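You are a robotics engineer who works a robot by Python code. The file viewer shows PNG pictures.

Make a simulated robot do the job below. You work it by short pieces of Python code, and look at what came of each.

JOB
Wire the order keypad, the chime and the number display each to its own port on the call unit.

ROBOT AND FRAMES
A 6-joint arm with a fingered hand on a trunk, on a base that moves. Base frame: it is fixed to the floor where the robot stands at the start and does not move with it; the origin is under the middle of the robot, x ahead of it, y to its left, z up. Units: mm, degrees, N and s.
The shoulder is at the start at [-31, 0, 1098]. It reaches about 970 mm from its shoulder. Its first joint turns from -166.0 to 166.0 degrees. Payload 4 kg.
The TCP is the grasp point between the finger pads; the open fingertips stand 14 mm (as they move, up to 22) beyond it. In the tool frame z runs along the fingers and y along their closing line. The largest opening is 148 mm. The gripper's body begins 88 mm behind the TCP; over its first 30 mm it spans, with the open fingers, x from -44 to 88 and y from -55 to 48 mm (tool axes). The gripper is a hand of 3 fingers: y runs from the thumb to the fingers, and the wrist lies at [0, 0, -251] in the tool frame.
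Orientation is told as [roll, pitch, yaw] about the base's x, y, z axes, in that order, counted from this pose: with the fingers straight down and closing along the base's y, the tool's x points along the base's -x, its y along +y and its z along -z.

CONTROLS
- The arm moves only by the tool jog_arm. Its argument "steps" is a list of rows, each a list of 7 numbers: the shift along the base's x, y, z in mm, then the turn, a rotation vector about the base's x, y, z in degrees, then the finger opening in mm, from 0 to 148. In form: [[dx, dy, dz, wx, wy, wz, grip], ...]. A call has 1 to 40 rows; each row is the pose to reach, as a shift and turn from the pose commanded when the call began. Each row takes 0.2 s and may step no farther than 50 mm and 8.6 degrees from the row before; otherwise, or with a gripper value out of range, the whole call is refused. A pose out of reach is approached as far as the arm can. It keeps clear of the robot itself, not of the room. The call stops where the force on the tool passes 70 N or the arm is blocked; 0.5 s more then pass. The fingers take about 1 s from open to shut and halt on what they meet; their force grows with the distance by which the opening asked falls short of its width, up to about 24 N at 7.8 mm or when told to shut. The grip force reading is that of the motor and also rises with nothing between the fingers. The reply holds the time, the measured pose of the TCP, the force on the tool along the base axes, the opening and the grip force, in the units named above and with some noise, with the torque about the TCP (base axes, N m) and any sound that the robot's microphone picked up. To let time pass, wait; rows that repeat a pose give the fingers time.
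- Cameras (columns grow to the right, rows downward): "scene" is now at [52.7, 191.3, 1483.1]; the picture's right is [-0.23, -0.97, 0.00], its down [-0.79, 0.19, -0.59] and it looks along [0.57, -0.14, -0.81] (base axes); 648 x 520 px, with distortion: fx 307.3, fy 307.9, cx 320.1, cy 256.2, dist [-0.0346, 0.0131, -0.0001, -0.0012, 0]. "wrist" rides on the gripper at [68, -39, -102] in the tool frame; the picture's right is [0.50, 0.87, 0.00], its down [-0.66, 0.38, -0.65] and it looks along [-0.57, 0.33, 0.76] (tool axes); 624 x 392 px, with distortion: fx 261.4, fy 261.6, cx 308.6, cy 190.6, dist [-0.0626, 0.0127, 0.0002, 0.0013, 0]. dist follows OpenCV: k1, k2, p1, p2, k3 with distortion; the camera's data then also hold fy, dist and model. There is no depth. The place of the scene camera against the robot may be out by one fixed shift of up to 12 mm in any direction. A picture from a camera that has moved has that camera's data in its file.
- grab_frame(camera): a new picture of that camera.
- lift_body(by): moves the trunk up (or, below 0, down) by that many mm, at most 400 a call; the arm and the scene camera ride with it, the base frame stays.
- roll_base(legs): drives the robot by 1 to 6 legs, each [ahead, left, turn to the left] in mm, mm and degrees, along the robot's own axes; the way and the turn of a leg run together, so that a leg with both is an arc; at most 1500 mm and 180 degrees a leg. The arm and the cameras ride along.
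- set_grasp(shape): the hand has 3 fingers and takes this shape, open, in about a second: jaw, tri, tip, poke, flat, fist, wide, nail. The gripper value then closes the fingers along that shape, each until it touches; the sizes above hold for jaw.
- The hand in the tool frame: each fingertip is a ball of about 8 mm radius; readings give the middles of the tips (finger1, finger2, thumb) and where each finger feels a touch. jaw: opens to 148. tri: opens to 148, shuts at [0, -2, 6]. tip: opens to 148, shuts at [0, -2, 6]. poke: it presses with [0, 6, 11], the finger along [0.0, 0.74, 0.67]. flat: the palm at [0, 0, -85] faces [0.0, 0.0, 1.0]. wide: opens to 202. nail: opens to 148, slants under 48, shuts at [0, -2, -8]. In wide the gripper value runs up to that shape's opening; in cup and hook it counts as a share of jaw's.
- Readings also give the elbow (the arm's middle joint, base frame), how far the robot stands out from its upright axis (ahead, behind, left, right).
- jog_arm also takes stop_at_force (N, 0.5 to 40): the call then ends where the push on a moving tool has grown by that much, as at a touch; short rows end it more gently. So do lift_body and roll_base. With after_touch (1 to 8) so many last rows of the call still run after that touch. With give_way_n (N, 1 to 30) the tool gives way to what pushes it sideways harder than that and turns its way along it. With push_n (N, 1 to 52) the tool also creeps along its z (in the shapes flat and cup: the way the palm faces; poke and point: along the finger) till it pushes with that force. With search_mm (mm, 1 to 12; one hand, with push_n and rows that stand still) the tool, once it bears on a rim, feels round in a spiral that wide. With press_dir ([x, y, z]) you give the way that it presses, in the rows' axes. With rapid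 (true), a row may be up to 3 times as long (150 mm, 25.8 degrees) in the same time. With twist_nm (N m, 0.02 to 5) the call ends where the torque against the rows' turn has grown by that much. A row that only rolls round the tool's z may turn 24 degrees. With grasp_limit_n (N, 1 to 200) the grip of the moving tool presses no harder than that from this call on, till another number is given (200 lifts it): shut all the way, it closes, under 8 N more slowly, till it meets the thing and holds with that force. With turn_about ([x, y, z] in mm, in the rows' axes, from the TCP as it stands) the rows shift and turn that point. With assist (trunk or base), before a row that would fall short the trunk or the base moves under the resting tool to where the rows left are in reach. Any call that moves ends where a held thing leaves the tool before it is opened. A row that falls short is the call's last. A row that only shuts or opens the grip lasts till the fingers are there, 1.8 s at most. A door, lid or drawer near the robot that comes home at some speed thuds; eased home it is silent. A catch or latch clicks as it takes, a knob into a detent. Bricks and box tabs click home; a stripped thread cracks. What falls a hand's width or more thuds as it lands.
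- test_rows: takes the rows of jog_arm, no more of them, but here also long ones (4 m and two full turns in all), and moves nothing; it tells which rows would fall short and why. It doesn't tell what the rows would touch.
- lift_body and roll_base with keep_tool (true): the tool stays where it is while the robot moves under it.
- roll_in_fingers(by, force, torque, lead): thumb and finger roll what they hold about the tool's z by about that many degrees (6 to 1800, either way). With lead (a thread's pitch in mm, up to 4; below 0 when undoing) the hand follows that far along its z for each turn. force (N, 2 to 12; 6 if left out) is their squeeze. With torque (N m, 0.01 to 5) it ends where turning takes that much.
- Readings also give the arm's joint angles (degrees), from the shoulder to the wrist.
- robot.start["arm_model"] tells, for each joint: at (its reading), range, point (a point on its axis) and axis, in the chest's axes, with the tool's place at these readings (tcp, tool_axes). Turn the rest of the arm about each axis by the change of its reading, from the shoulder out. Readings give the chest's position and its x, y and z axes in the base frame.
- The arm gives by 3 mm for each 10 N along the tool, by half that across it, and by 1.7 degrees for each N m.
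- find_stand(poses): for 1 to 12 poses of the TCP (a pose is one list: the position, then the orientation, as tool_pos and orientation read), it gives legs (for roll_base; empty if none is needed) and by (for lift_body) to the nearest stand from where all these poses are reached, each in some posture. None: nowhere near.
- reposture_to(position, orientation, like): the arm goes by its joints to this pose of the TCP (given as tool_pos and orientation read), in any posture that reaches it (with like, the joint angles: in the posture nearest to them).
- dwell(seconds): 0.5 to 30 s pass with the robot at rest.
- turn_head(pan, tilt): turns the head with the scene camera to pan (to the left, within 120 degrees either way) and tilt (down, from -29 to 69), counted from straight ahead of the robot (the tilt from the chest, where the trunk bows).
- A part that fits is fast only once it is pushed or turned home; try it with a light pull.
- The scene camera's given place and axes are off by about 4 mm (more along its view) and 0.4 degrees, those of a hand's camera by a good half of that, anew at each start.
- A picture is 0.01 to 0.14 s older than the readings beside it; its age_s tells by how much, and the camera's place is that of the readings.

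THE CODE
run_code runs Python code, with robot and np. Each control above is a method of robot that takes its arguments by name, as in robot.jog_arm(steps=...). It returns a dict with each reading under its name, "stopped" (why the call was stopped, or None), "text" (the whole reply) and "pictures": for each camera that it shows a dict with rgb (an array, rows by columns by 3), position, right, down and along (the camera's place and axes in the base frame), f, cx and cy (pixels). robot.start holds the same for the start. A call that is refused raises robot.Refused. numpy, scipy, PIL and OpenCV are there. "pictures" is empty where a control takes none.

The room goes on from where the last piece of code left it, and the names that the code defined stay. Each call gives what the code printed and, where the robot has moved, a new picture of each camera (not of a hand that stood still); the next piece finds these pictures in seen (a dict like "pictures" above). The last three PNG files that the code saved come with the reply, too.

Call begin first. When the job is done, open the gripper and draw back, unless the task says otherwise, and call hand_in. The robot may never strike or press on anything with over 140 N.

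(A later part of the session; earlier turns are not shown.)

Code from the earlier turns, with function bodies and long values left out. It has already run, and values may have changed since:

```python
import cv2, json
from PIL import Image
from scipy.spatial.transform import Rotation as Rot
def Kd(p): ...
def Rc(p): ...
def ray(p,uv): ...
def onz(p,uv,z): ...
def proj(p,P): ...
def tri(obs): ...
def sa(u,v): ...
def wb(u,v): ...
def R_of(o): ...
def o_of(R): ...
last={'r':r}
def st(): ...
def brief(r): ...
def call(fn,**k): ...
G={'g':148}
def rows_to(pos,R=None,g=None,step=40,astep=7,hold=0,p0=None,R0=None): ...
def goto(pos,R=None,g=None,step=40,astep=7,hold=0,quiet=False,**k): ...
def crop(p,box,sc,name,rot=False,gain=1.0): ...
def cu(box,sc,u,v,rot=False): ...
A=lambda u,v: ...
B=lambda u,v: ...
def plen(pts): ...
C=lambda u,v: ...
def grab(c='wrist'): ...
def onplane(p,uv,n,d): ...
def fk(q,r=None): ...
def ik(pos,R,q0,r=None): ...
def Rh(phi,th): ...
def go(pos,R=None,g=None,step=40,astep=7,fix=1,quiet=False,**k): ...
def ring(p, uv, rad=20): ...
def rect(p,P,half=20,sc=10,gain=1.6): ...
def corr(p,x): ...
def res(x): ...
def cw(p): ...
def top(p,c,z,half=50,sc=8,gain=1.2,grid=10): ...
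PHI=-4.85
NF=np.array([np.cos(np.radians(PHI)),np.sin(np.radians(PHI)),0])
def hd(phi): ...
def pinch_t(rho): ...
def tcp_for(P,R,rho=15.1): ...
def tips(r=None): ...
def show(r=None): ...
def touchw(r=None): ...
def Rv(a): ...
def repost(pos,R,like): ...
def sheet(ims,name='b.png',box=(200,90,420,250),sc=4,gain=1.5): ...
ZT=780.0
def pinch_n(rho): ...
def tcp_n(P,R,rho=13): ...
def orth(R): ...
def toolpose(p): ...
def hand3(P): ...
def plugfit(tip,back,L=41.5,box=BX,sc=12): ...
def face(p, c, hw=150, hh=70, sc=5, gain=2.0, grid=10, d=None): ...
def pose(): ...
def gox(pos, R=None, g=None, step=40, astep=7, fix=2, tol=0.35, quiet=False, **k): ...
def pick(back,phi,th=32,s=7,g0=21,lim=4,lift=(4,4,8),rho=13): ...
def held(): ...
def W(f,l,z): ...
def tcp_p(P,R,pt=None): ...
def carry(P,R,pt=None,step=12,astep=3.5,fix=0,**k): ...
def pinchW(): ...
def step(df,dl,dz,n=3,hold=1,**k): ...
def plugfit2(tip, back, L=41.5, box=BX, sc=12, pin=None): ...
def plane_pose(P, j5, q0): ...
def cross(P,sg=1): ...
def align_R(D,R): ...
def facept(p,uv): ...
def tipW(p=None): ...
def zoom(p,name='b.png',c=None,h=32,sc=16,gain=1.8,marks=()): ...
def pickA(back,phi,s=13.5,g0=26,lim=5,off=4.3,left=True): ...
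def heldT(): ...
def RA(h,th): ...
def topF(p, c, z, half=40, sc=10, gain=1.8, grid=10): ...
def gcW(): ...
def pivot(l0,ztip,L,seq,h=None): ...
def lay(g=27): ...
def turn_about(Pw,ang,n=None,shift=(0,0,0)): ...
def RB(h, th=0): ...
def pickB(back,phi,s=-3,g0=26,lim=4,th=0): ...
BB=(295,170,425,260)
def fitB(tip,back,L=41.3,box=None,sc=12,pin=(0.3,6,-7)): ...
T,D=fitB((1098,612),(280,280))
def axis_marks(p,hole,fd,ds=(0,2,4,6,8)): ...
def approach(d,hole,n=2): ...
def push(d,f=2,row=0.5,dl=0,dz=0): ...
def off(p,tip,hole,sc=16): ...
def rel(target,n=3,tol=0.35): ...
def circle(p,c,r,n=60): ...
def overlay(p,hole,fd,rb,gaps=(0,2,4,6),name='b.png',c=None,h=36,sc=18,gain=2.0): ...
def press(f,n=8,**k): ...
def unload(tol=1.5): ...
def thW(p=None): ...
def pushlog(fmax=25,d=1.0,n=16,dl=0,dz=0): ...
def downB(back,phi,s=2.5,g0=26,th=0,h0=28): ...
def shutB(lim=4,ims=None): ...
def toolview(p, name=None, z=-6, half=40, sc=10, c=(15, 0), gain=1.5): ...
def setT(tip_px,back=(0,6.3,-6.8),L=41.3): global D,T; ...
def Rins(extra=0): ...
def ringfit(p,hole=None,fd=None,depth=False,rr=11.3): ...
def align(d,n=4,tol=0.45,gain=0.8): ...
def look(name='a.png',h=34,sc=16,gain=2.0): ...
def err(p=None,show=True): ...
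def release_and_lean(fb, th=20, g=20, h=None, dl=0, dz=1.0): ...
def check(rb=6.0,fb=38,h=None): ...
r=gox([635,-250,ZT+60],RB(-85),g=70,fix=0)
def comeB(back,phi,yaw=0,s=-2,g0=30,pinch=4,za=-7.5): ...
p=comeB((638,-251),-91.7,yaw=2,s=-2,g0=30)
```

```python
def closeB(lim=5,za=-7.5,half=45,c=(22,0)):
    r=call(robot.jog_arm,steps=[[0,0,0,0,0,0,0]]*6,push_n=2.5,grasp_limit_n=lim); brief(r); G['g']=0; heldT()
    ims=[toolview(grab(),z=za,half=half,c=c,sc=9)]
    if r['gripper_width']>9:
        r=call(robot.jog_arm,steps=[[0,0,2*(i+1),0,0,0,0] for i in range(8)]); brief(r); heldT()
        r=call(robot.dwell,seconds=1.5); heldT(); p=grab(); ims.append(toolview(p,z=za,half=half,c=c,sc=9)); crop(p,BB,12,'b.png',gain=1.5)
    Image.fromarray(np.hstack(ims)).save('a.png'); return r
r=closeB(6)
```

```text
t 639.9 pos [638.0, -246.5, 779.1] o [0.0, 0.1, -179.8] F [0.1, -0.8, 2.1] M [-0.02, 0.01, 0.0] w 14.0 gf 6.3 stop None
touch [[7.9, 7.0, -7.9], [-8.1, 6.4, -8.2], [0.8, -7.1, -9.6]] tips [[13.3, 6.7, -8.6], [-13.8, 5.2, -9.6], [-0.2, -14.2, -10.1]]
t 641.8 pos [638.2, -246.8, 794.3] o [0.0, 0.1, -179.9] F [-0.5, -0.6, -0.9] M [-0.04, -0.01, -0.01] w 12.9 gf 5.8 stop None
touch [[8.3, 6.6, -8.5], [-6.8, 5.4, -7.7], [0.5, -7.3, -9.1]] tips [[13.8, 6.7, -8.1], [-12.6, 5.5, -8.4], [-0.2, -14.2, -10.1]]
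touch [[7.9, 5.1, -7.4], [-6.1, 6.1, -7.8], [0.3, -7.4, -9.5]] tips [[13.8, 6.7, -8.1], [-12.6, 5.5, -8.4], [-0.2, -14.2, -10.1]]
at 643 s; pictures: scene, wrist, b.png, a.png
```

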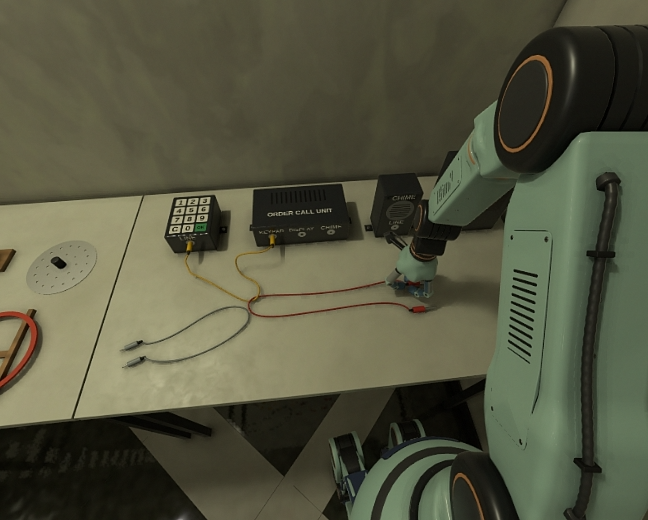

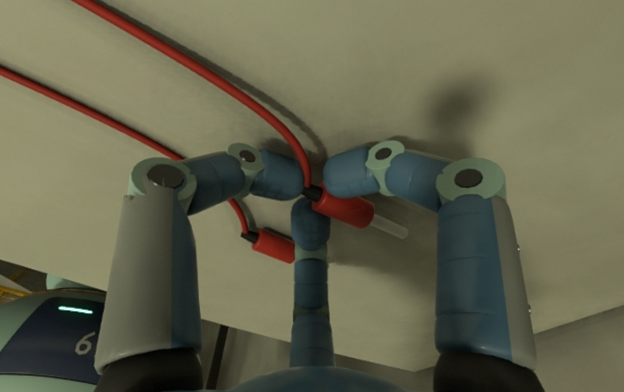

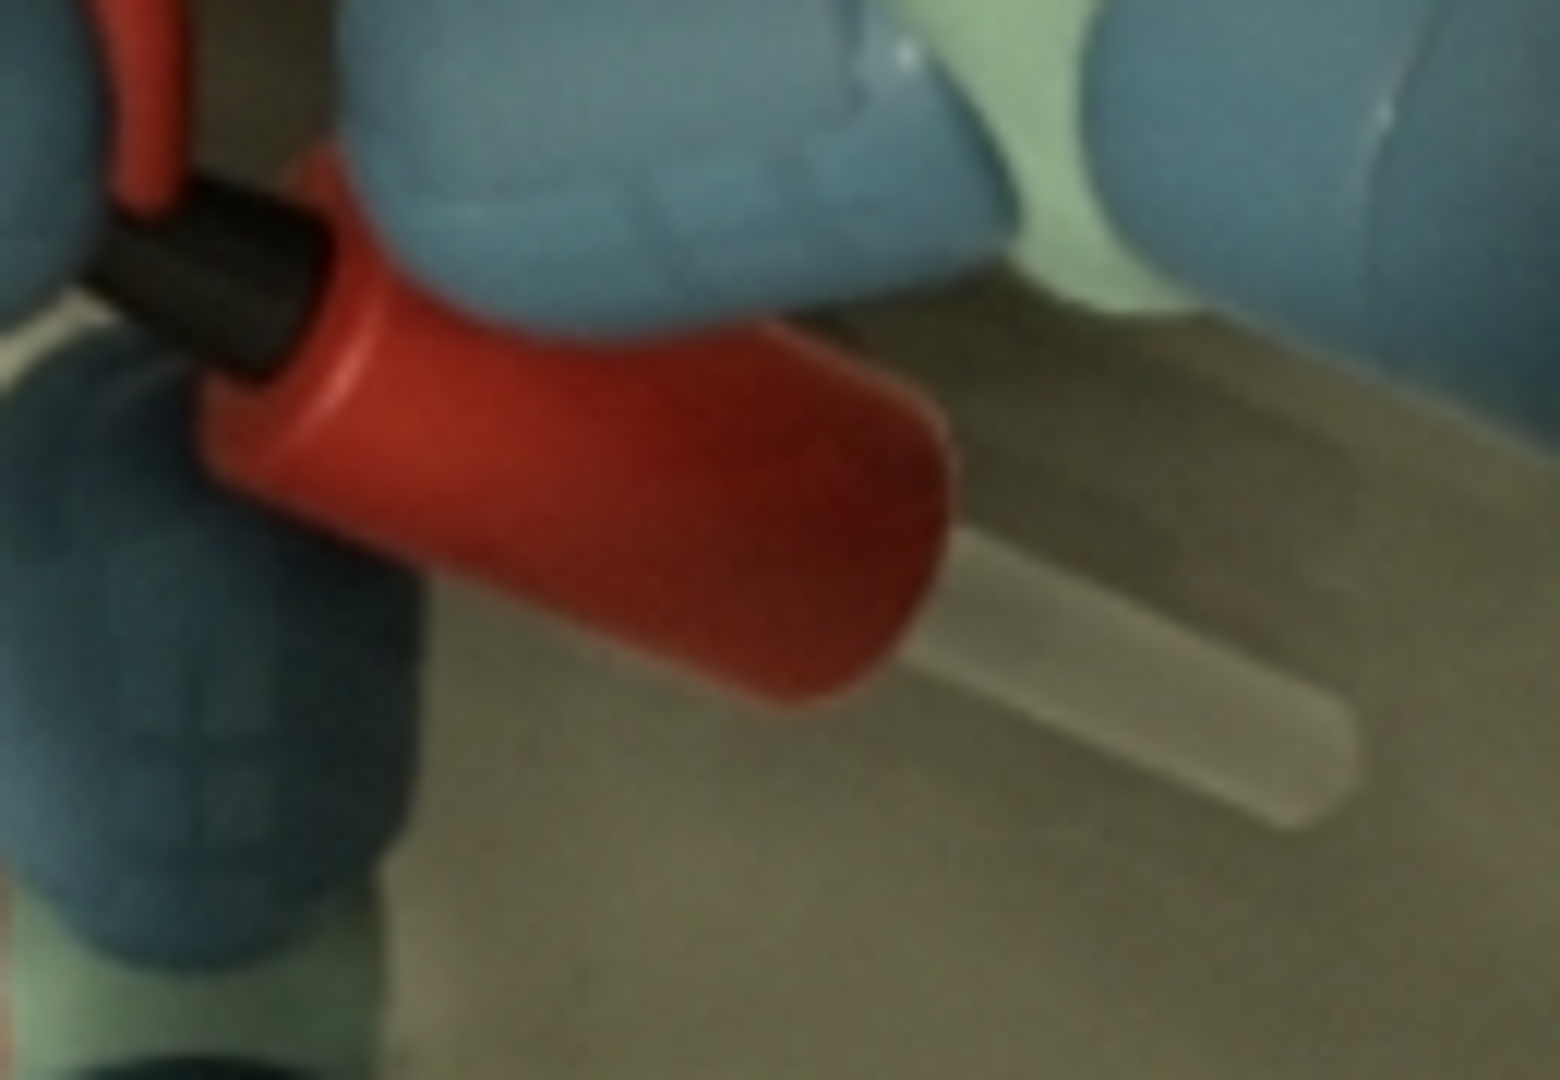

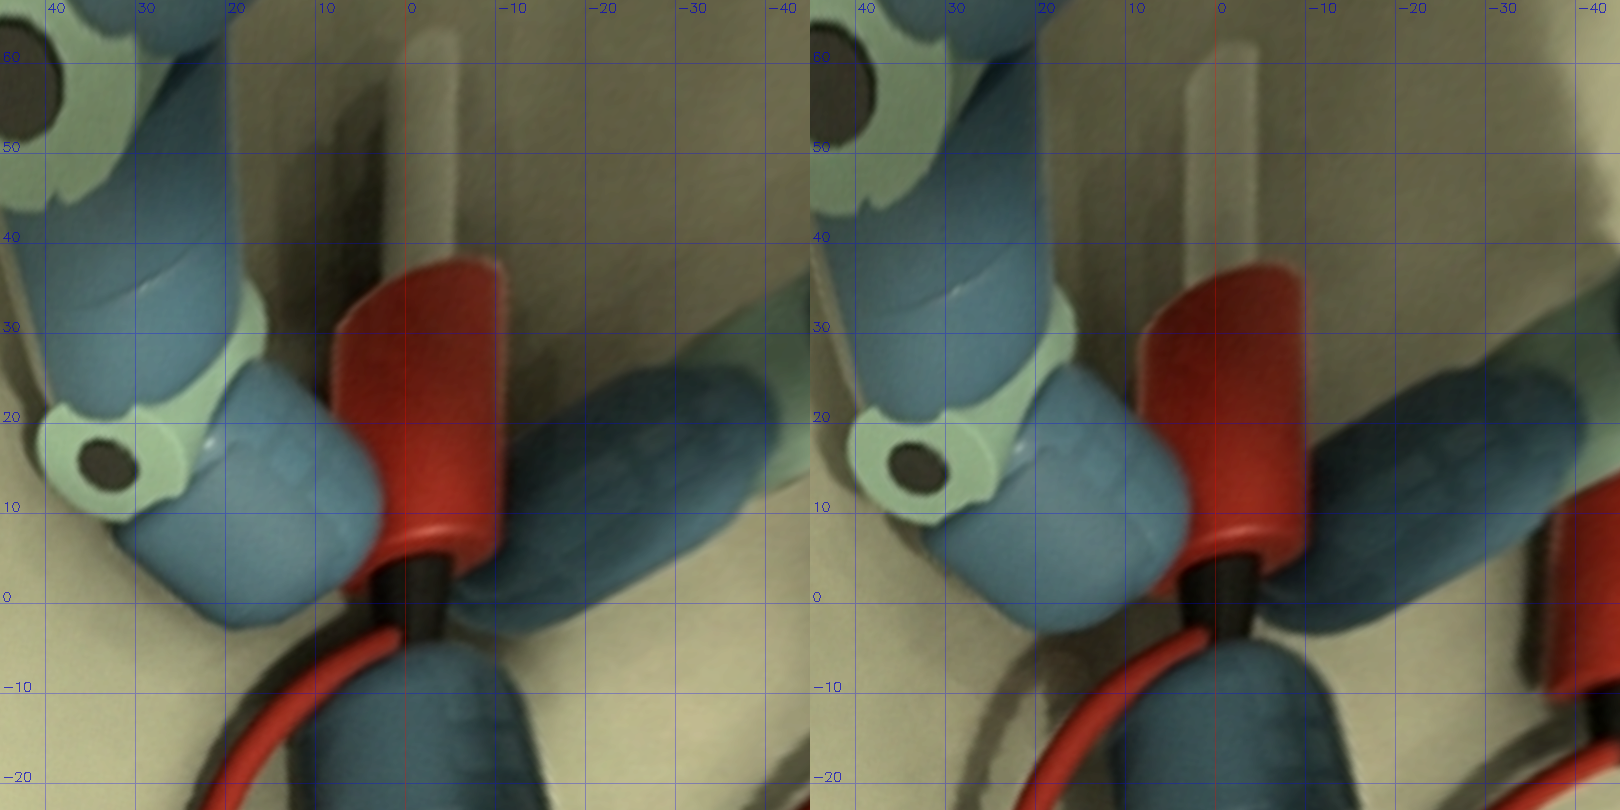

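```python
setT(cu(BB,12,1318,766),back=(-0.3,3.6,-7.7),L=57.6)
R,x=Rins(); print(x)
HOLE=np.array([62.9,826.0]); FD=826.9
t,_=pose()
r=gox([650,-235,ZT+70],RB(-80),step=10,astep=3,fix=0); heldT()
r=gox([700,-120,ZT+75],RB(-40),step=10,astep=3,fix=0); heldT(); s1=grab('scene')
r=carry(W(FD-35,HOLE[0],HOLE[1]+8),R,pt=T,step=10,astep=3); heldT(); print(r['joint angles'])
p=grab(); crop(p,BB,12,'a.png',gain=1.6); print(tipW(p))
```

```text
T [-1.74 61.16 -6.08] yaw-left -1.4 nose-down 1.6
[-3.41  1.61]
err [-1.48, -1.29, -0.84] ang 0.22 n 0 F [0.7, -0.1, -0.1] w 12.9 gf 5.9 None
touch [[7.0, 5.9, -8.1], [-7.7, 5.9, -8.2], [0.4, -7.6, -9.2]] tips [[13.8, 6.7, -8.1], [-12.6, 5.5, -8.4], [-0.2, -14.2, -10.1]]
err [0.76, -1.41, 0.35] ang 0.25 n 0 F [0.1, -0.2, -0.4] w 12.9 gf 6.0 None
touch [[7.8, 5.9, -8.0], [-7.3, 5.6, -8.5], [-0.4, -6.6, -8.7]] tips [[13.8, 6.7, -8.1], [-12.6, 5.5, -8.4], [-0.2, -14.2, -10.1]]
err [-0.6, 1.37, -2.14] ang 0.16 n 0 F [-0.5, -0.8, 0.2] w 12.9 gf 5.6 None
touch [[8.1, 6.2, -8.2], [-6.8, 6.1, -8.3], [0.1, -6.9, -8.9]] tips [[13.8, 6.7, -8.1], [-12.6, 5.5, -8.4], [-0.2, -14.2, -10.1]]
[-16.5, 37.9, 0.0, 96.9, -5.0, 35.3, 23.5]
[-35.4   64.22 831.71]
at 651 s; pictures: scene, wrist, a.png
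```

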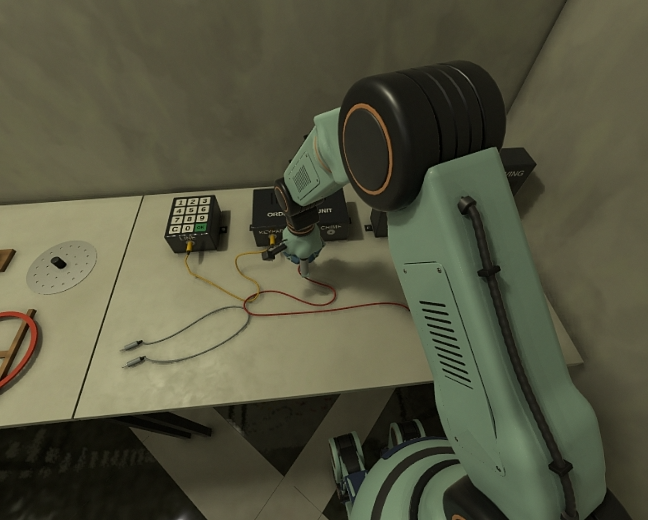

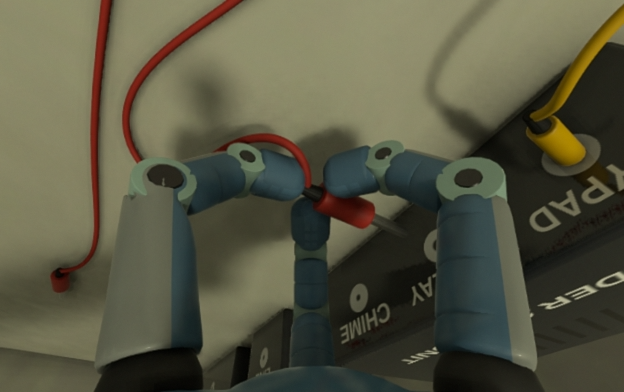

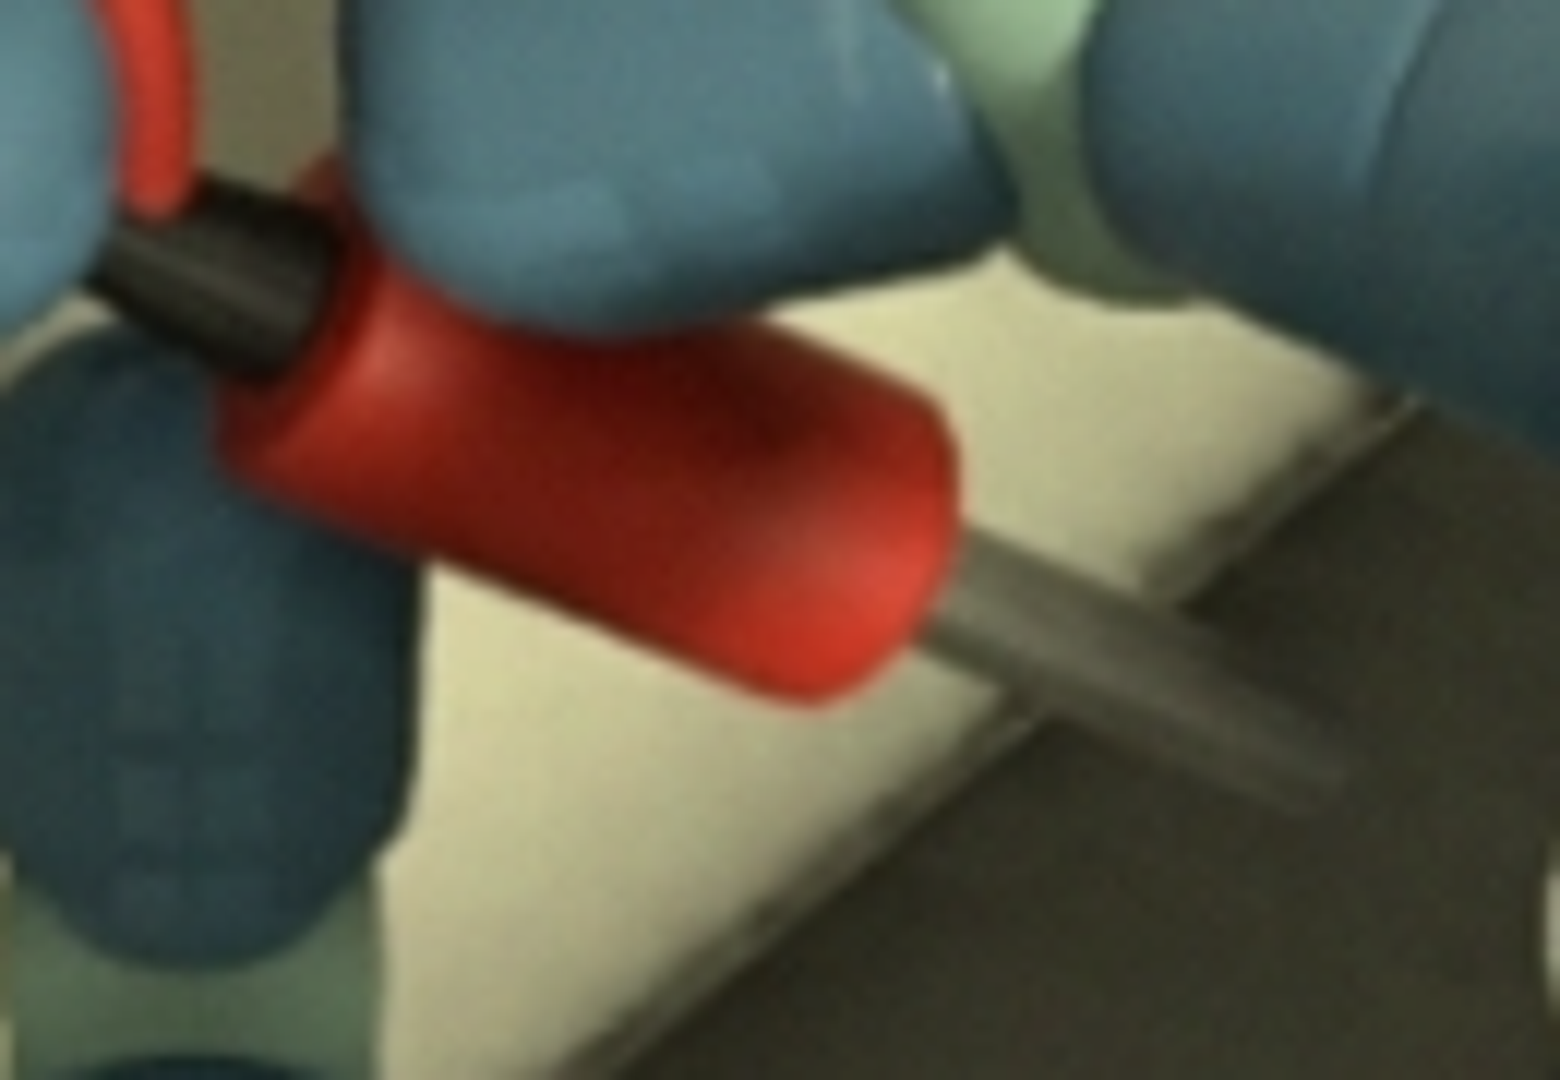

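```python
r=carry(W(FD-10,HOLE[0],HOLE[1]),R,pt=T,step=4,astep=2,stop_at_force=3); heldT()
e=err(); look(h=40,sc=14)
```

```text
err [1.46, 0.03, 0.49] ang 0.20 n 0 F [-0.9, -0.2, -0.3] w 12.9 gf 6.4 None
touch [[7.6, 5.9, -8.0], [-6.7, 6.6, -8.3], [-0.2, -7.4, -8.8]] tips [[13.8, 6.7, -8.1], [-12.6, 5.5, -8.4], [-0.2, -14.2, -10.1]]
tip rel. hole [-8.33 -0.02  1.41] (by pose [-8.5  0.1  1.6] ) ring [ 63.  824.8] n,r,sd [84.   11.19  0.12]
at 653 s; pictures: scene, wrist, a.png
```

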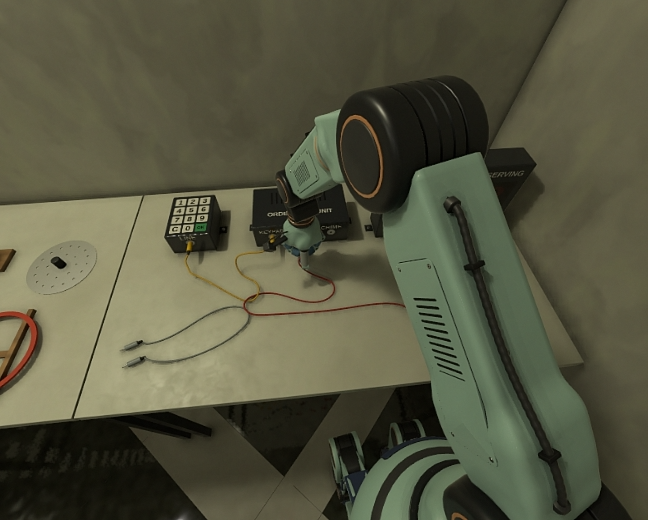

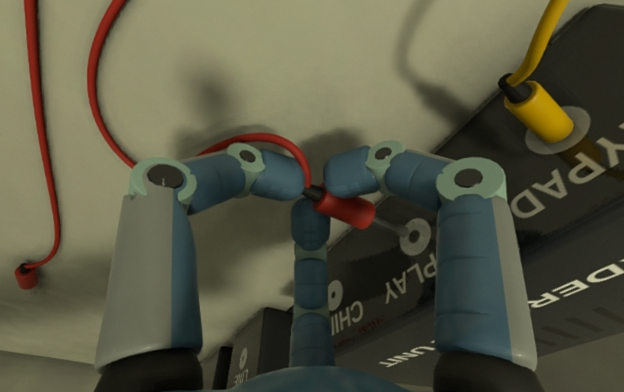

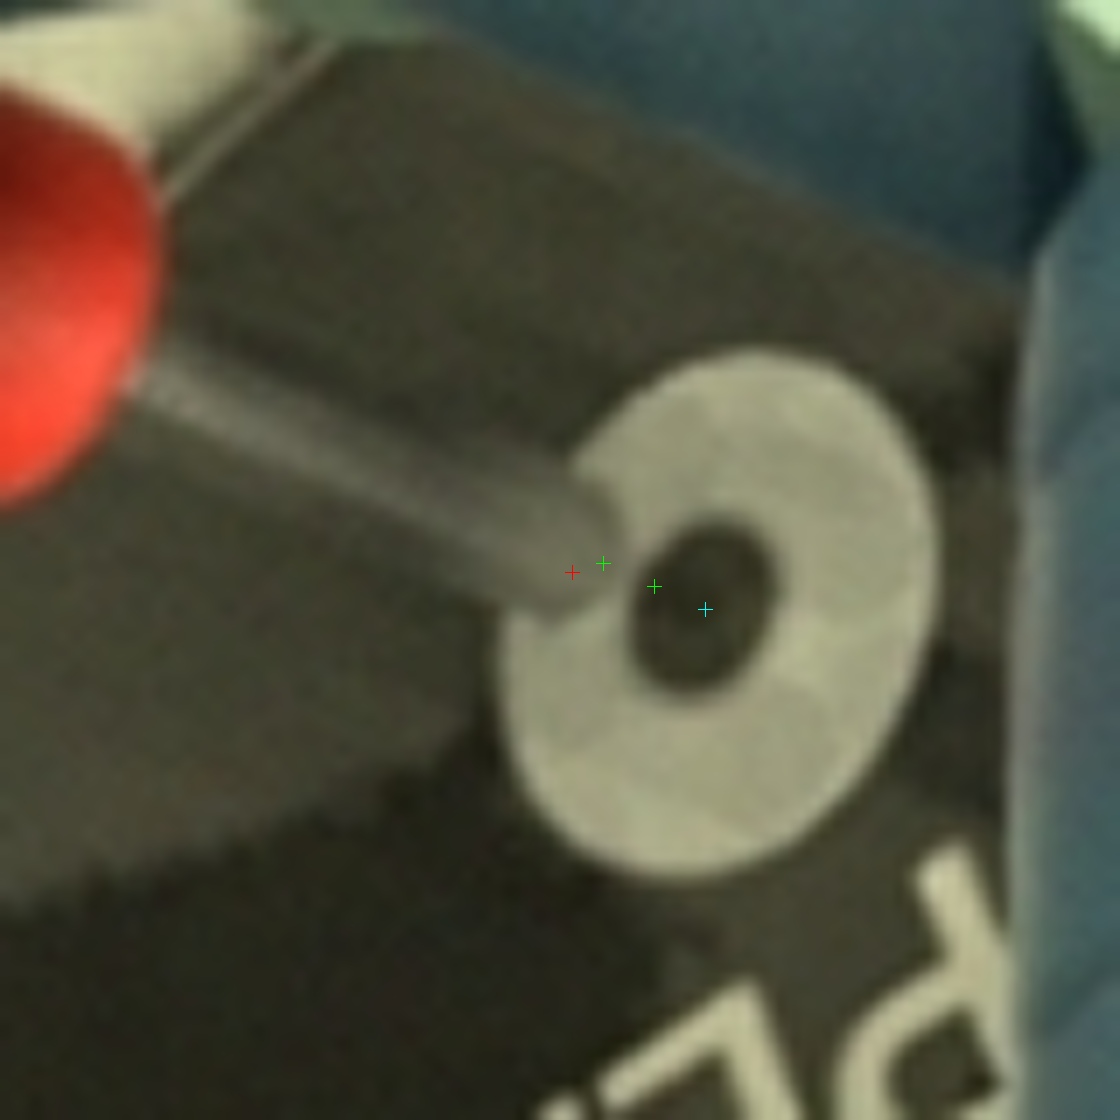

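```python
setT(cu(last['box'],14,563,542),back=(-0.2,3.9,-7.7),L=57.6)
print(Rins()[1])
e=align(3); look(h=40,sc=14)
```

```text
T [-1.83 61.38 -4.38] yaw-left -1.6 nose-down 3.3
[-3.23  3.31]
tip rel. hole [-8.1  -0.07 -0.26] (by pose [-8.3  0.  -0.1] ) ring [ 63.  824.8] n,r,sd [83.   11.19  0.12]
tip rel. hole [-3.56  0.61 -0.41] (by pose [-3.   0.3 -0.8] ) ring [ 62.9 826.6] n,r,sd [85.   11.12  0.12]
tip rel. hole [-3.56  0.48  0.57] (by pose [-3.8  0.6  0.8] ) ring [ 62.8 824.6] n,r,sd [85.   11.19  0.11]
tip rel. hole [-3.49  0.44  0.48] (by pose [-3.8  0.6  0.7] ) ring [ 62.8 824.7] n,r,sd [83.  11.2  0.1]
tip rel. hole [-2.46  0.3   0.36] (by pose [-1.6 -0.3 -0.4] ) ring [ 63.  826.2] n,r,sd [84.   11.08  0.09]
at 657 s; pictures: scene, wrist, a.png
```

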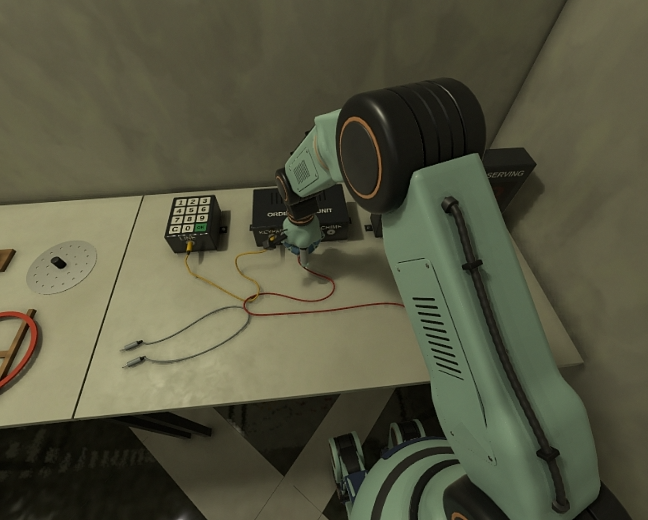

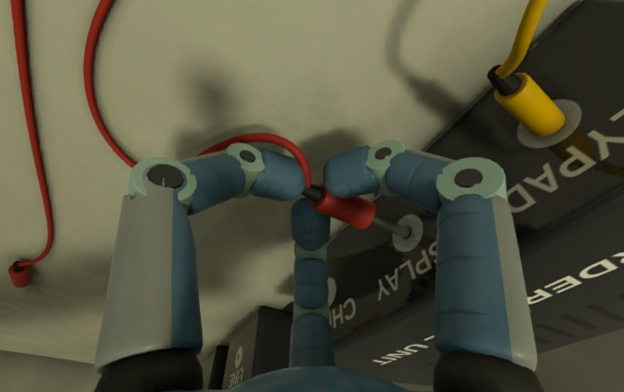

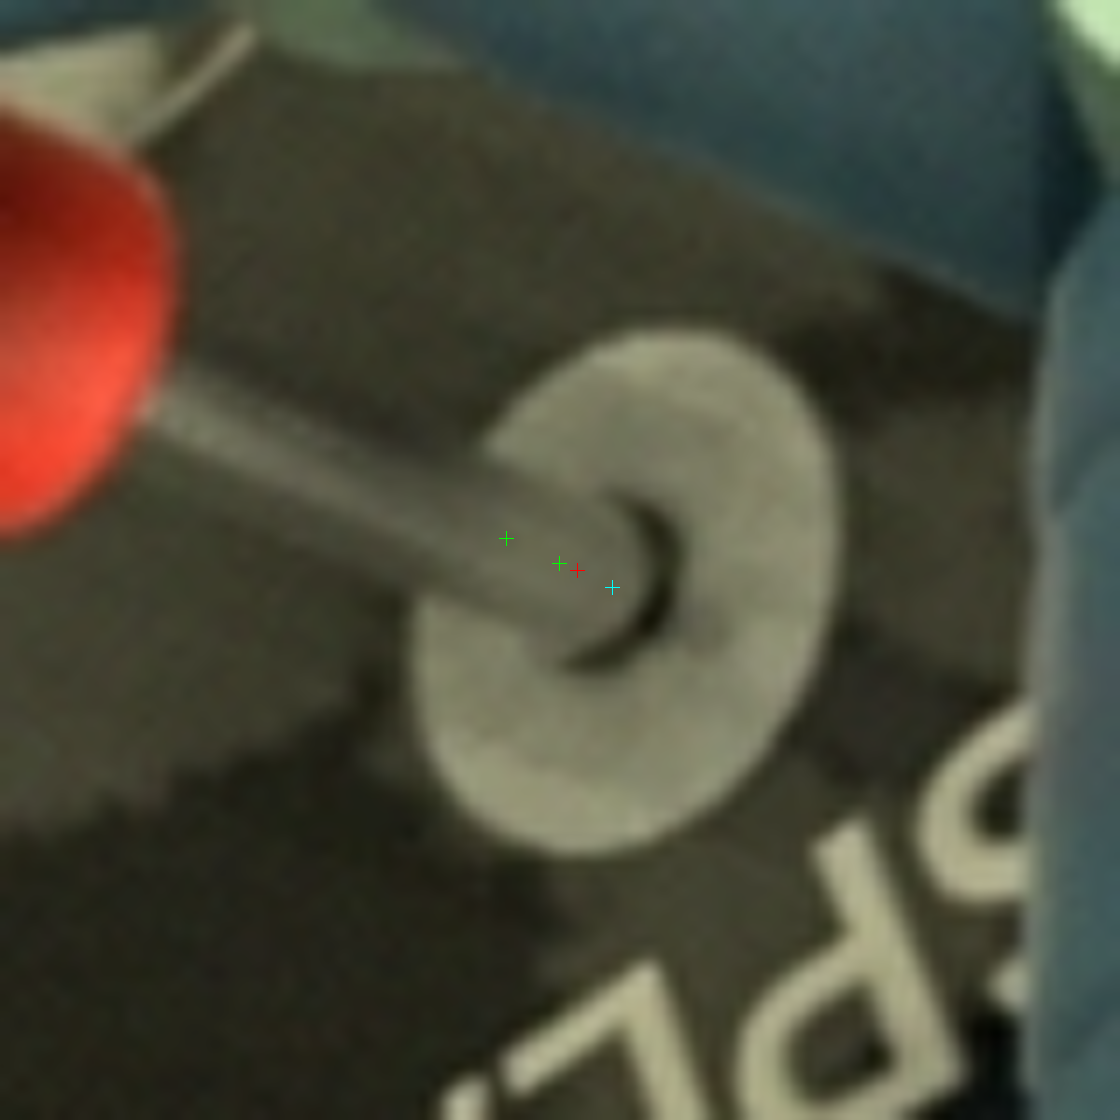

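```python
r=push(4,f=3,dl=-0.3,dz=-0.2); e=err(); ims=[look(None,h=40,sc=10)]
if not r['stopped']:
    r=push(5,f=3,dl=-e[1]*.5,dz=-e[2]*.5-0.1); e=err(); ims.append(look(None,h=40,sc=10))
Image.fromarray(np.hstack(ims)).save('a.png')
```

```text
tip [  3.63  61.74 824.29] F(f,l,z) [ 0.01 -0.1  -0.4 ] None None
touch [[7.7, 6.2, -7.7], [-7.1, 6.7, -7.5], [-0.4, -6.4, -9.1]] tips [[13.8, 6.7, -8.1], [-12.6, 5.5, -8.4], [-0.2, -14.2, -10.1]]
tip rel. hole [ 2.43 -1.8  -1.62] (by pose [ 3.3 -2.4 -2.4] ) ring [ 64.1 826.7] n,r,sd [87.   11.07  0.13]
tip [  5.39  60.8  825.15] F(f,l,z) [0.13 0.81 0.9 ] None None
touch [[8.2, 6.2, -7.9], [-7.5, 5.7, -8.0], [0.6, -6.5, -8.9]] tips [[13.8, 6.7, -8.1], [-12.6, 5.5, -8.4], [0.4, -13.4, -9.4]]
tip rel. hole [ 5.   -0.66  0.27] (by pose [ 5.1 -0.7  0.2] ) ring [ 61.5 825. ] n,r,sd [85.   11.16  0.11]
at 661 s; pictures: scene, wrist, a.png
```

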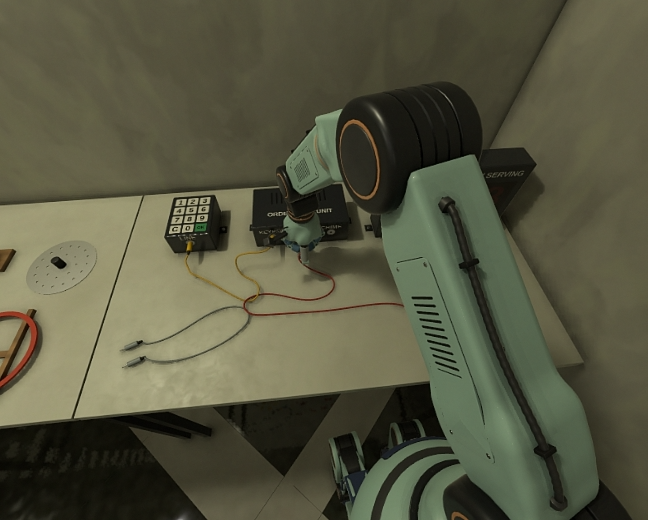

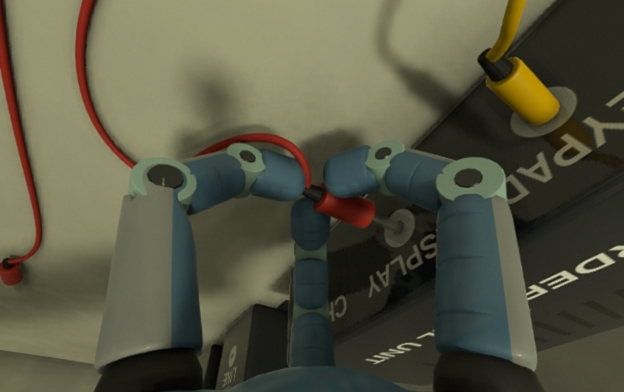

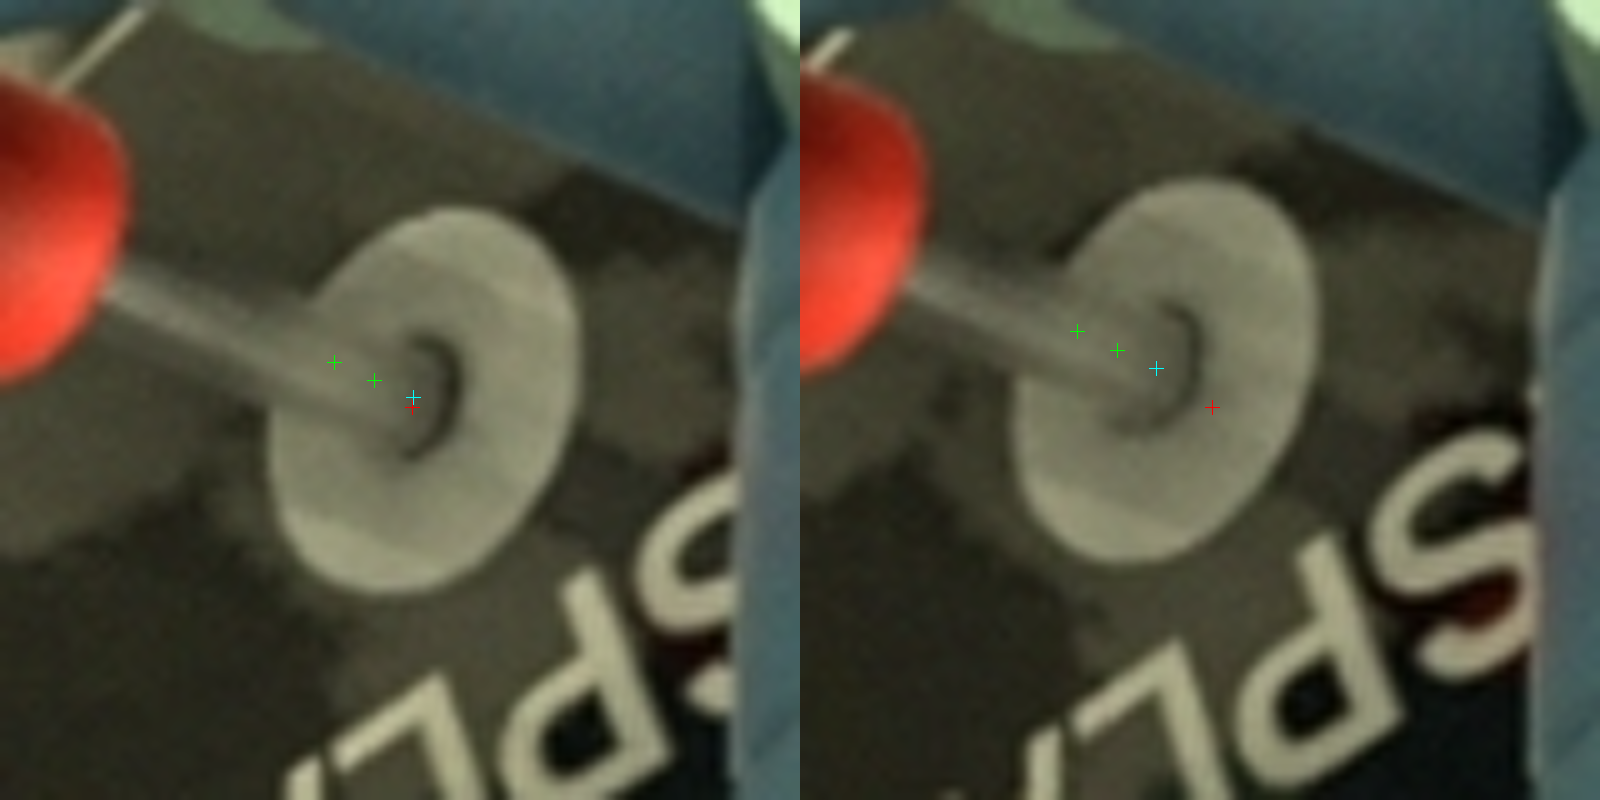

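```python
for i in range(3):
    r=push(4.4,f=3.5,row=0.7,dl=-e[1]*.3,dz=-0.1); brief(r); e=err()
    if r['stopped'] or e[0]>16.5: break
look(h=44,sc=12)
```

```text
tip [  9.71  62.83 825.22] F(f,l,z) [-2.03  0.23 -0.1 ] None None
touch [[7.8, 6.1, -8.7], [-7.1, 5.6, -7.8], [0.3, -7.8, -8.5]] tips [[13.8, 6.7, -8.1], [-12.6, 5.5, -8.4], [-0.2, -13.7, -9.9]]
t 662.7 pos [777.4, -2.1, 818.2] o [1.5, 0.0, -93.4] F [-2.0, 0.4, -0.1] M [0.0, 0.0, 0.01] w 12.9 gf 5.5 stop None
tip rel. hole [9.03 0.18 0.1 ] (by pose [ 9.4 -0.1 -0.3] ) ring [ 62.9 825.5] n,r,sd [86.   11.13  0.11]
tip [ 12.66  64.26 825.19] F(f,l,z) [-2.37 -0.5  -1.1 ] stopped in row 7: the force on the tool changed by as much as was asked; the commanded pose now lies on the row's line, as far along as the tool got None
touch [[7.2, 4.4, -7.9], [-7.2, 5.6, -7.1], [-0.2, -7.5, -9.3]] tips [[12.6, 5.4, -8.0], [-12.7, 5.3, -8.8], [-0.2, -13.7, -9.9]]
t 664.8 pos [780.6, -2.3, 818.1] o [1.5, 0.0, -93.4] F [-2.4, -0.3, -1.1] M [0.01, -0.02, -0.02] w 12.9 gf 6.2 stop stopped in row 7: the force on the tool changed by as much as was asked; the commanded pose now lies on the row's line, as far along as the tool got
tip rel. hole [12.09  0.95 -0.35] (by pose [12.4  0.8 -0.6] ) ring [ 63.5 825.8] n,r,sd [85.   11.14  0.11]
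at 665 s; pictures: scene, wrist, a.png
```

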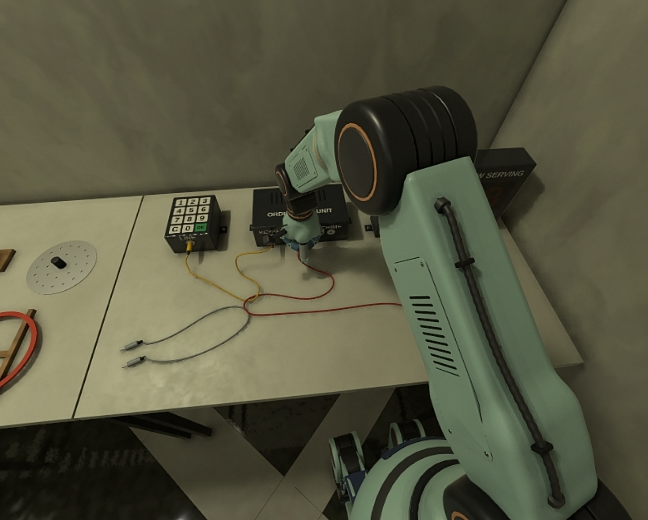

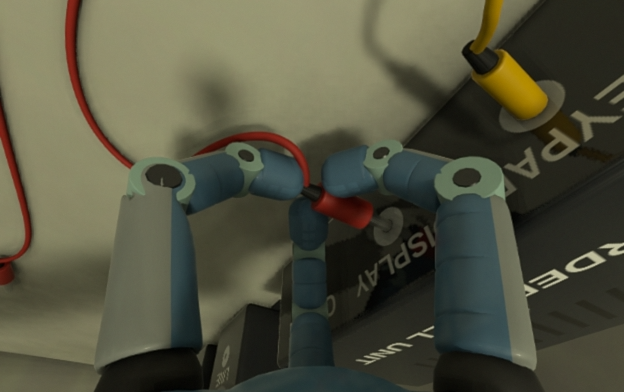

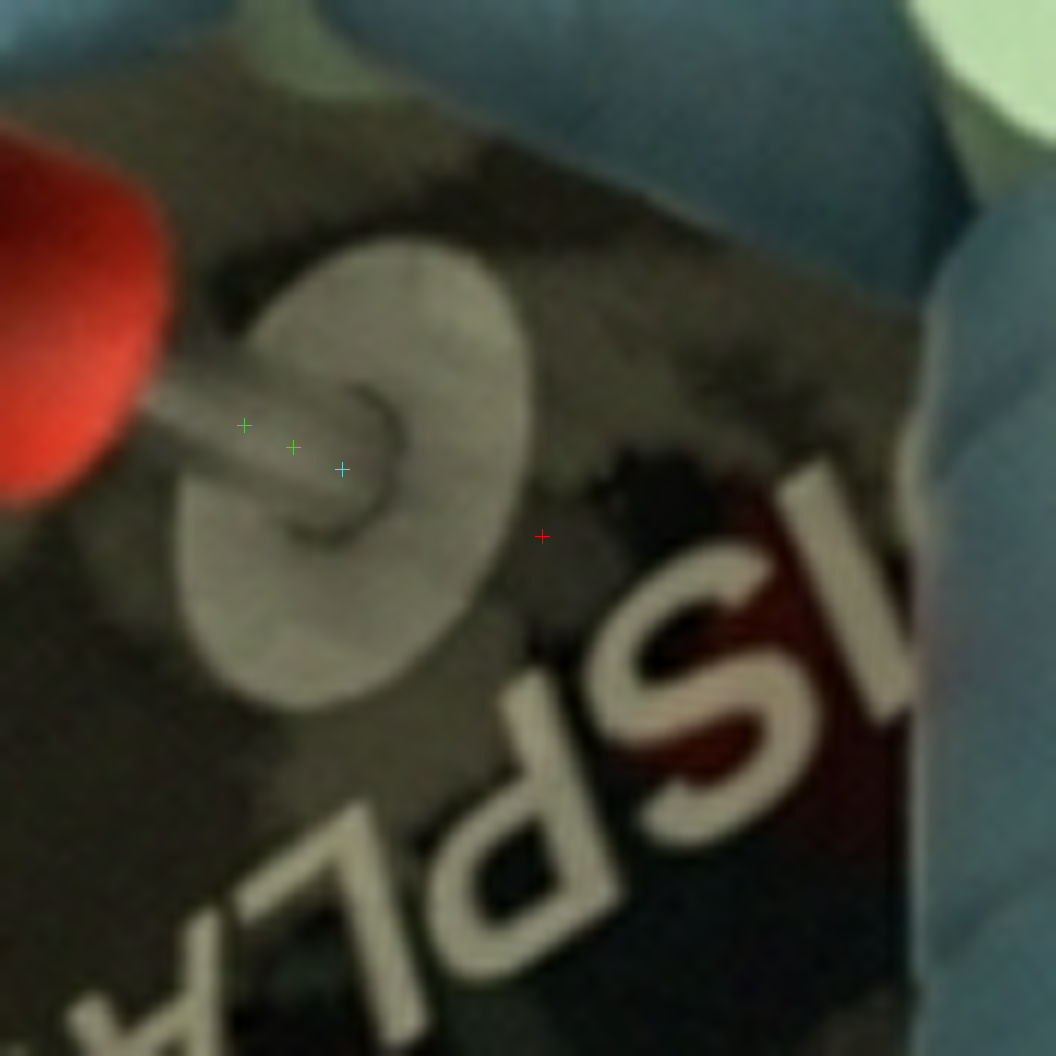

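```python
r=push(5,f=6,row=0.7,dl=-0.6,dz=-0.2); brief(r); e=err()
fb=57.6+9.5-e[0]+0.7; print('boot end',fb)
def lean(fb,th=23,g1=22,g=18,dz=2.5,pre=4):
    t,R=pose()
    Rn=RB(np.degrees(np.arctan2(R[1,1],R[0,1])),np.degrees(np.arcsin(R[2,1]))+pre)
    dv=Rot.from_matrix(Rn@R.T).as_rotvec(degrees=True); b=-1.5*NF
    r=call(robot.jog_arm,steps=[[0,0,0,*map(float,dv*0.5),G['g']],[0,0,0,*map(float,dv),g1],[b[0],b[1],0,*map(float,dv),g1]],turn_about=list(map(float,R@np.array([0,6,-7.5])))); G['g']=g1; brief(r); heldT()
    r=carry(W(FD-fb-8-4,HOLE[0],HOLE[1]+dz),RB(PHI,th),pt=np.array([0,-8-g1/2,-8.3]),step=2,astep=2.5,fix=1,tol=1.2,stop_at_force=4)
    r=call(robot.jog_arm,steps=[[0,0,0,0,0,0,g]]*2,grasp_limit_n=200); G['g']=g; heldT(); print(thW(), r['joint angles'])
    p=grab(); Image.fromarray(cv2.resize(p['rgb'][110:290,200:460],None,fx=5,fy=5,interpolation=cv2.INTER_CUBIC)).save('a.png')
    return r
r=lean(fb)
```

```text
tip [ 16.06  61.64 823.93] F(f,l,z) [-3.69  0.89 -1.3 ] None None
touch [[7.8, 5.3, -7.0], [-7.0, 4.9, -7.4], [-0.1, -7.8, -8.3]] tips [[12.6, 5.4, -8.0], [-13.7, 4.7, -8.4], [-0.2, -13.7, -9.9]]
t 666.5 pos [783.8, -3.4, 818.8] o [1.5, 0.0, -93.4] F [-3.6, 1.2, -1.3] M [-0.03, 0.02, 0.01] w 12.8 gf 5.9 stop None
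tip rel. hole [15.72 -0.94 -0.39] (by pose [15.8 -1.  -0.4] ) ring [ 62.6 824.4] n,r,sd [78.   11.17  0.1 ]
boot end 52.076523296764904
t 667.6 pos [785.6, -2.6, 818.4] o [5.6, 0.0, -93.2] F [-0.1, 0.3, -0.1] M [-0.01, 0.03, -0.02] w 22.0 gf 0.0 stop None
touch None tips [[16.3, 10.0, -7.8], [-17.1, 10.1, -8.2], [-0.2, -18.9, -9.0]]
err [-0.48, -0.91, -1.73] ang 0.51 n 1 F [0.1, 0.4, 0.4] w 22.6 gf 0.0 None
touch None tips [[12.7, 7.9, -7.8], [-14.5, 7.8, -8.8], [-0.2, -16.4, -8.4]]
[-62.13  61.75 827.91] [-17.8, 36.4, 0.0, 105.3, -54.8, 13.8, 73.3]
at 671 s; pictures: scene, wrist, a.png
```

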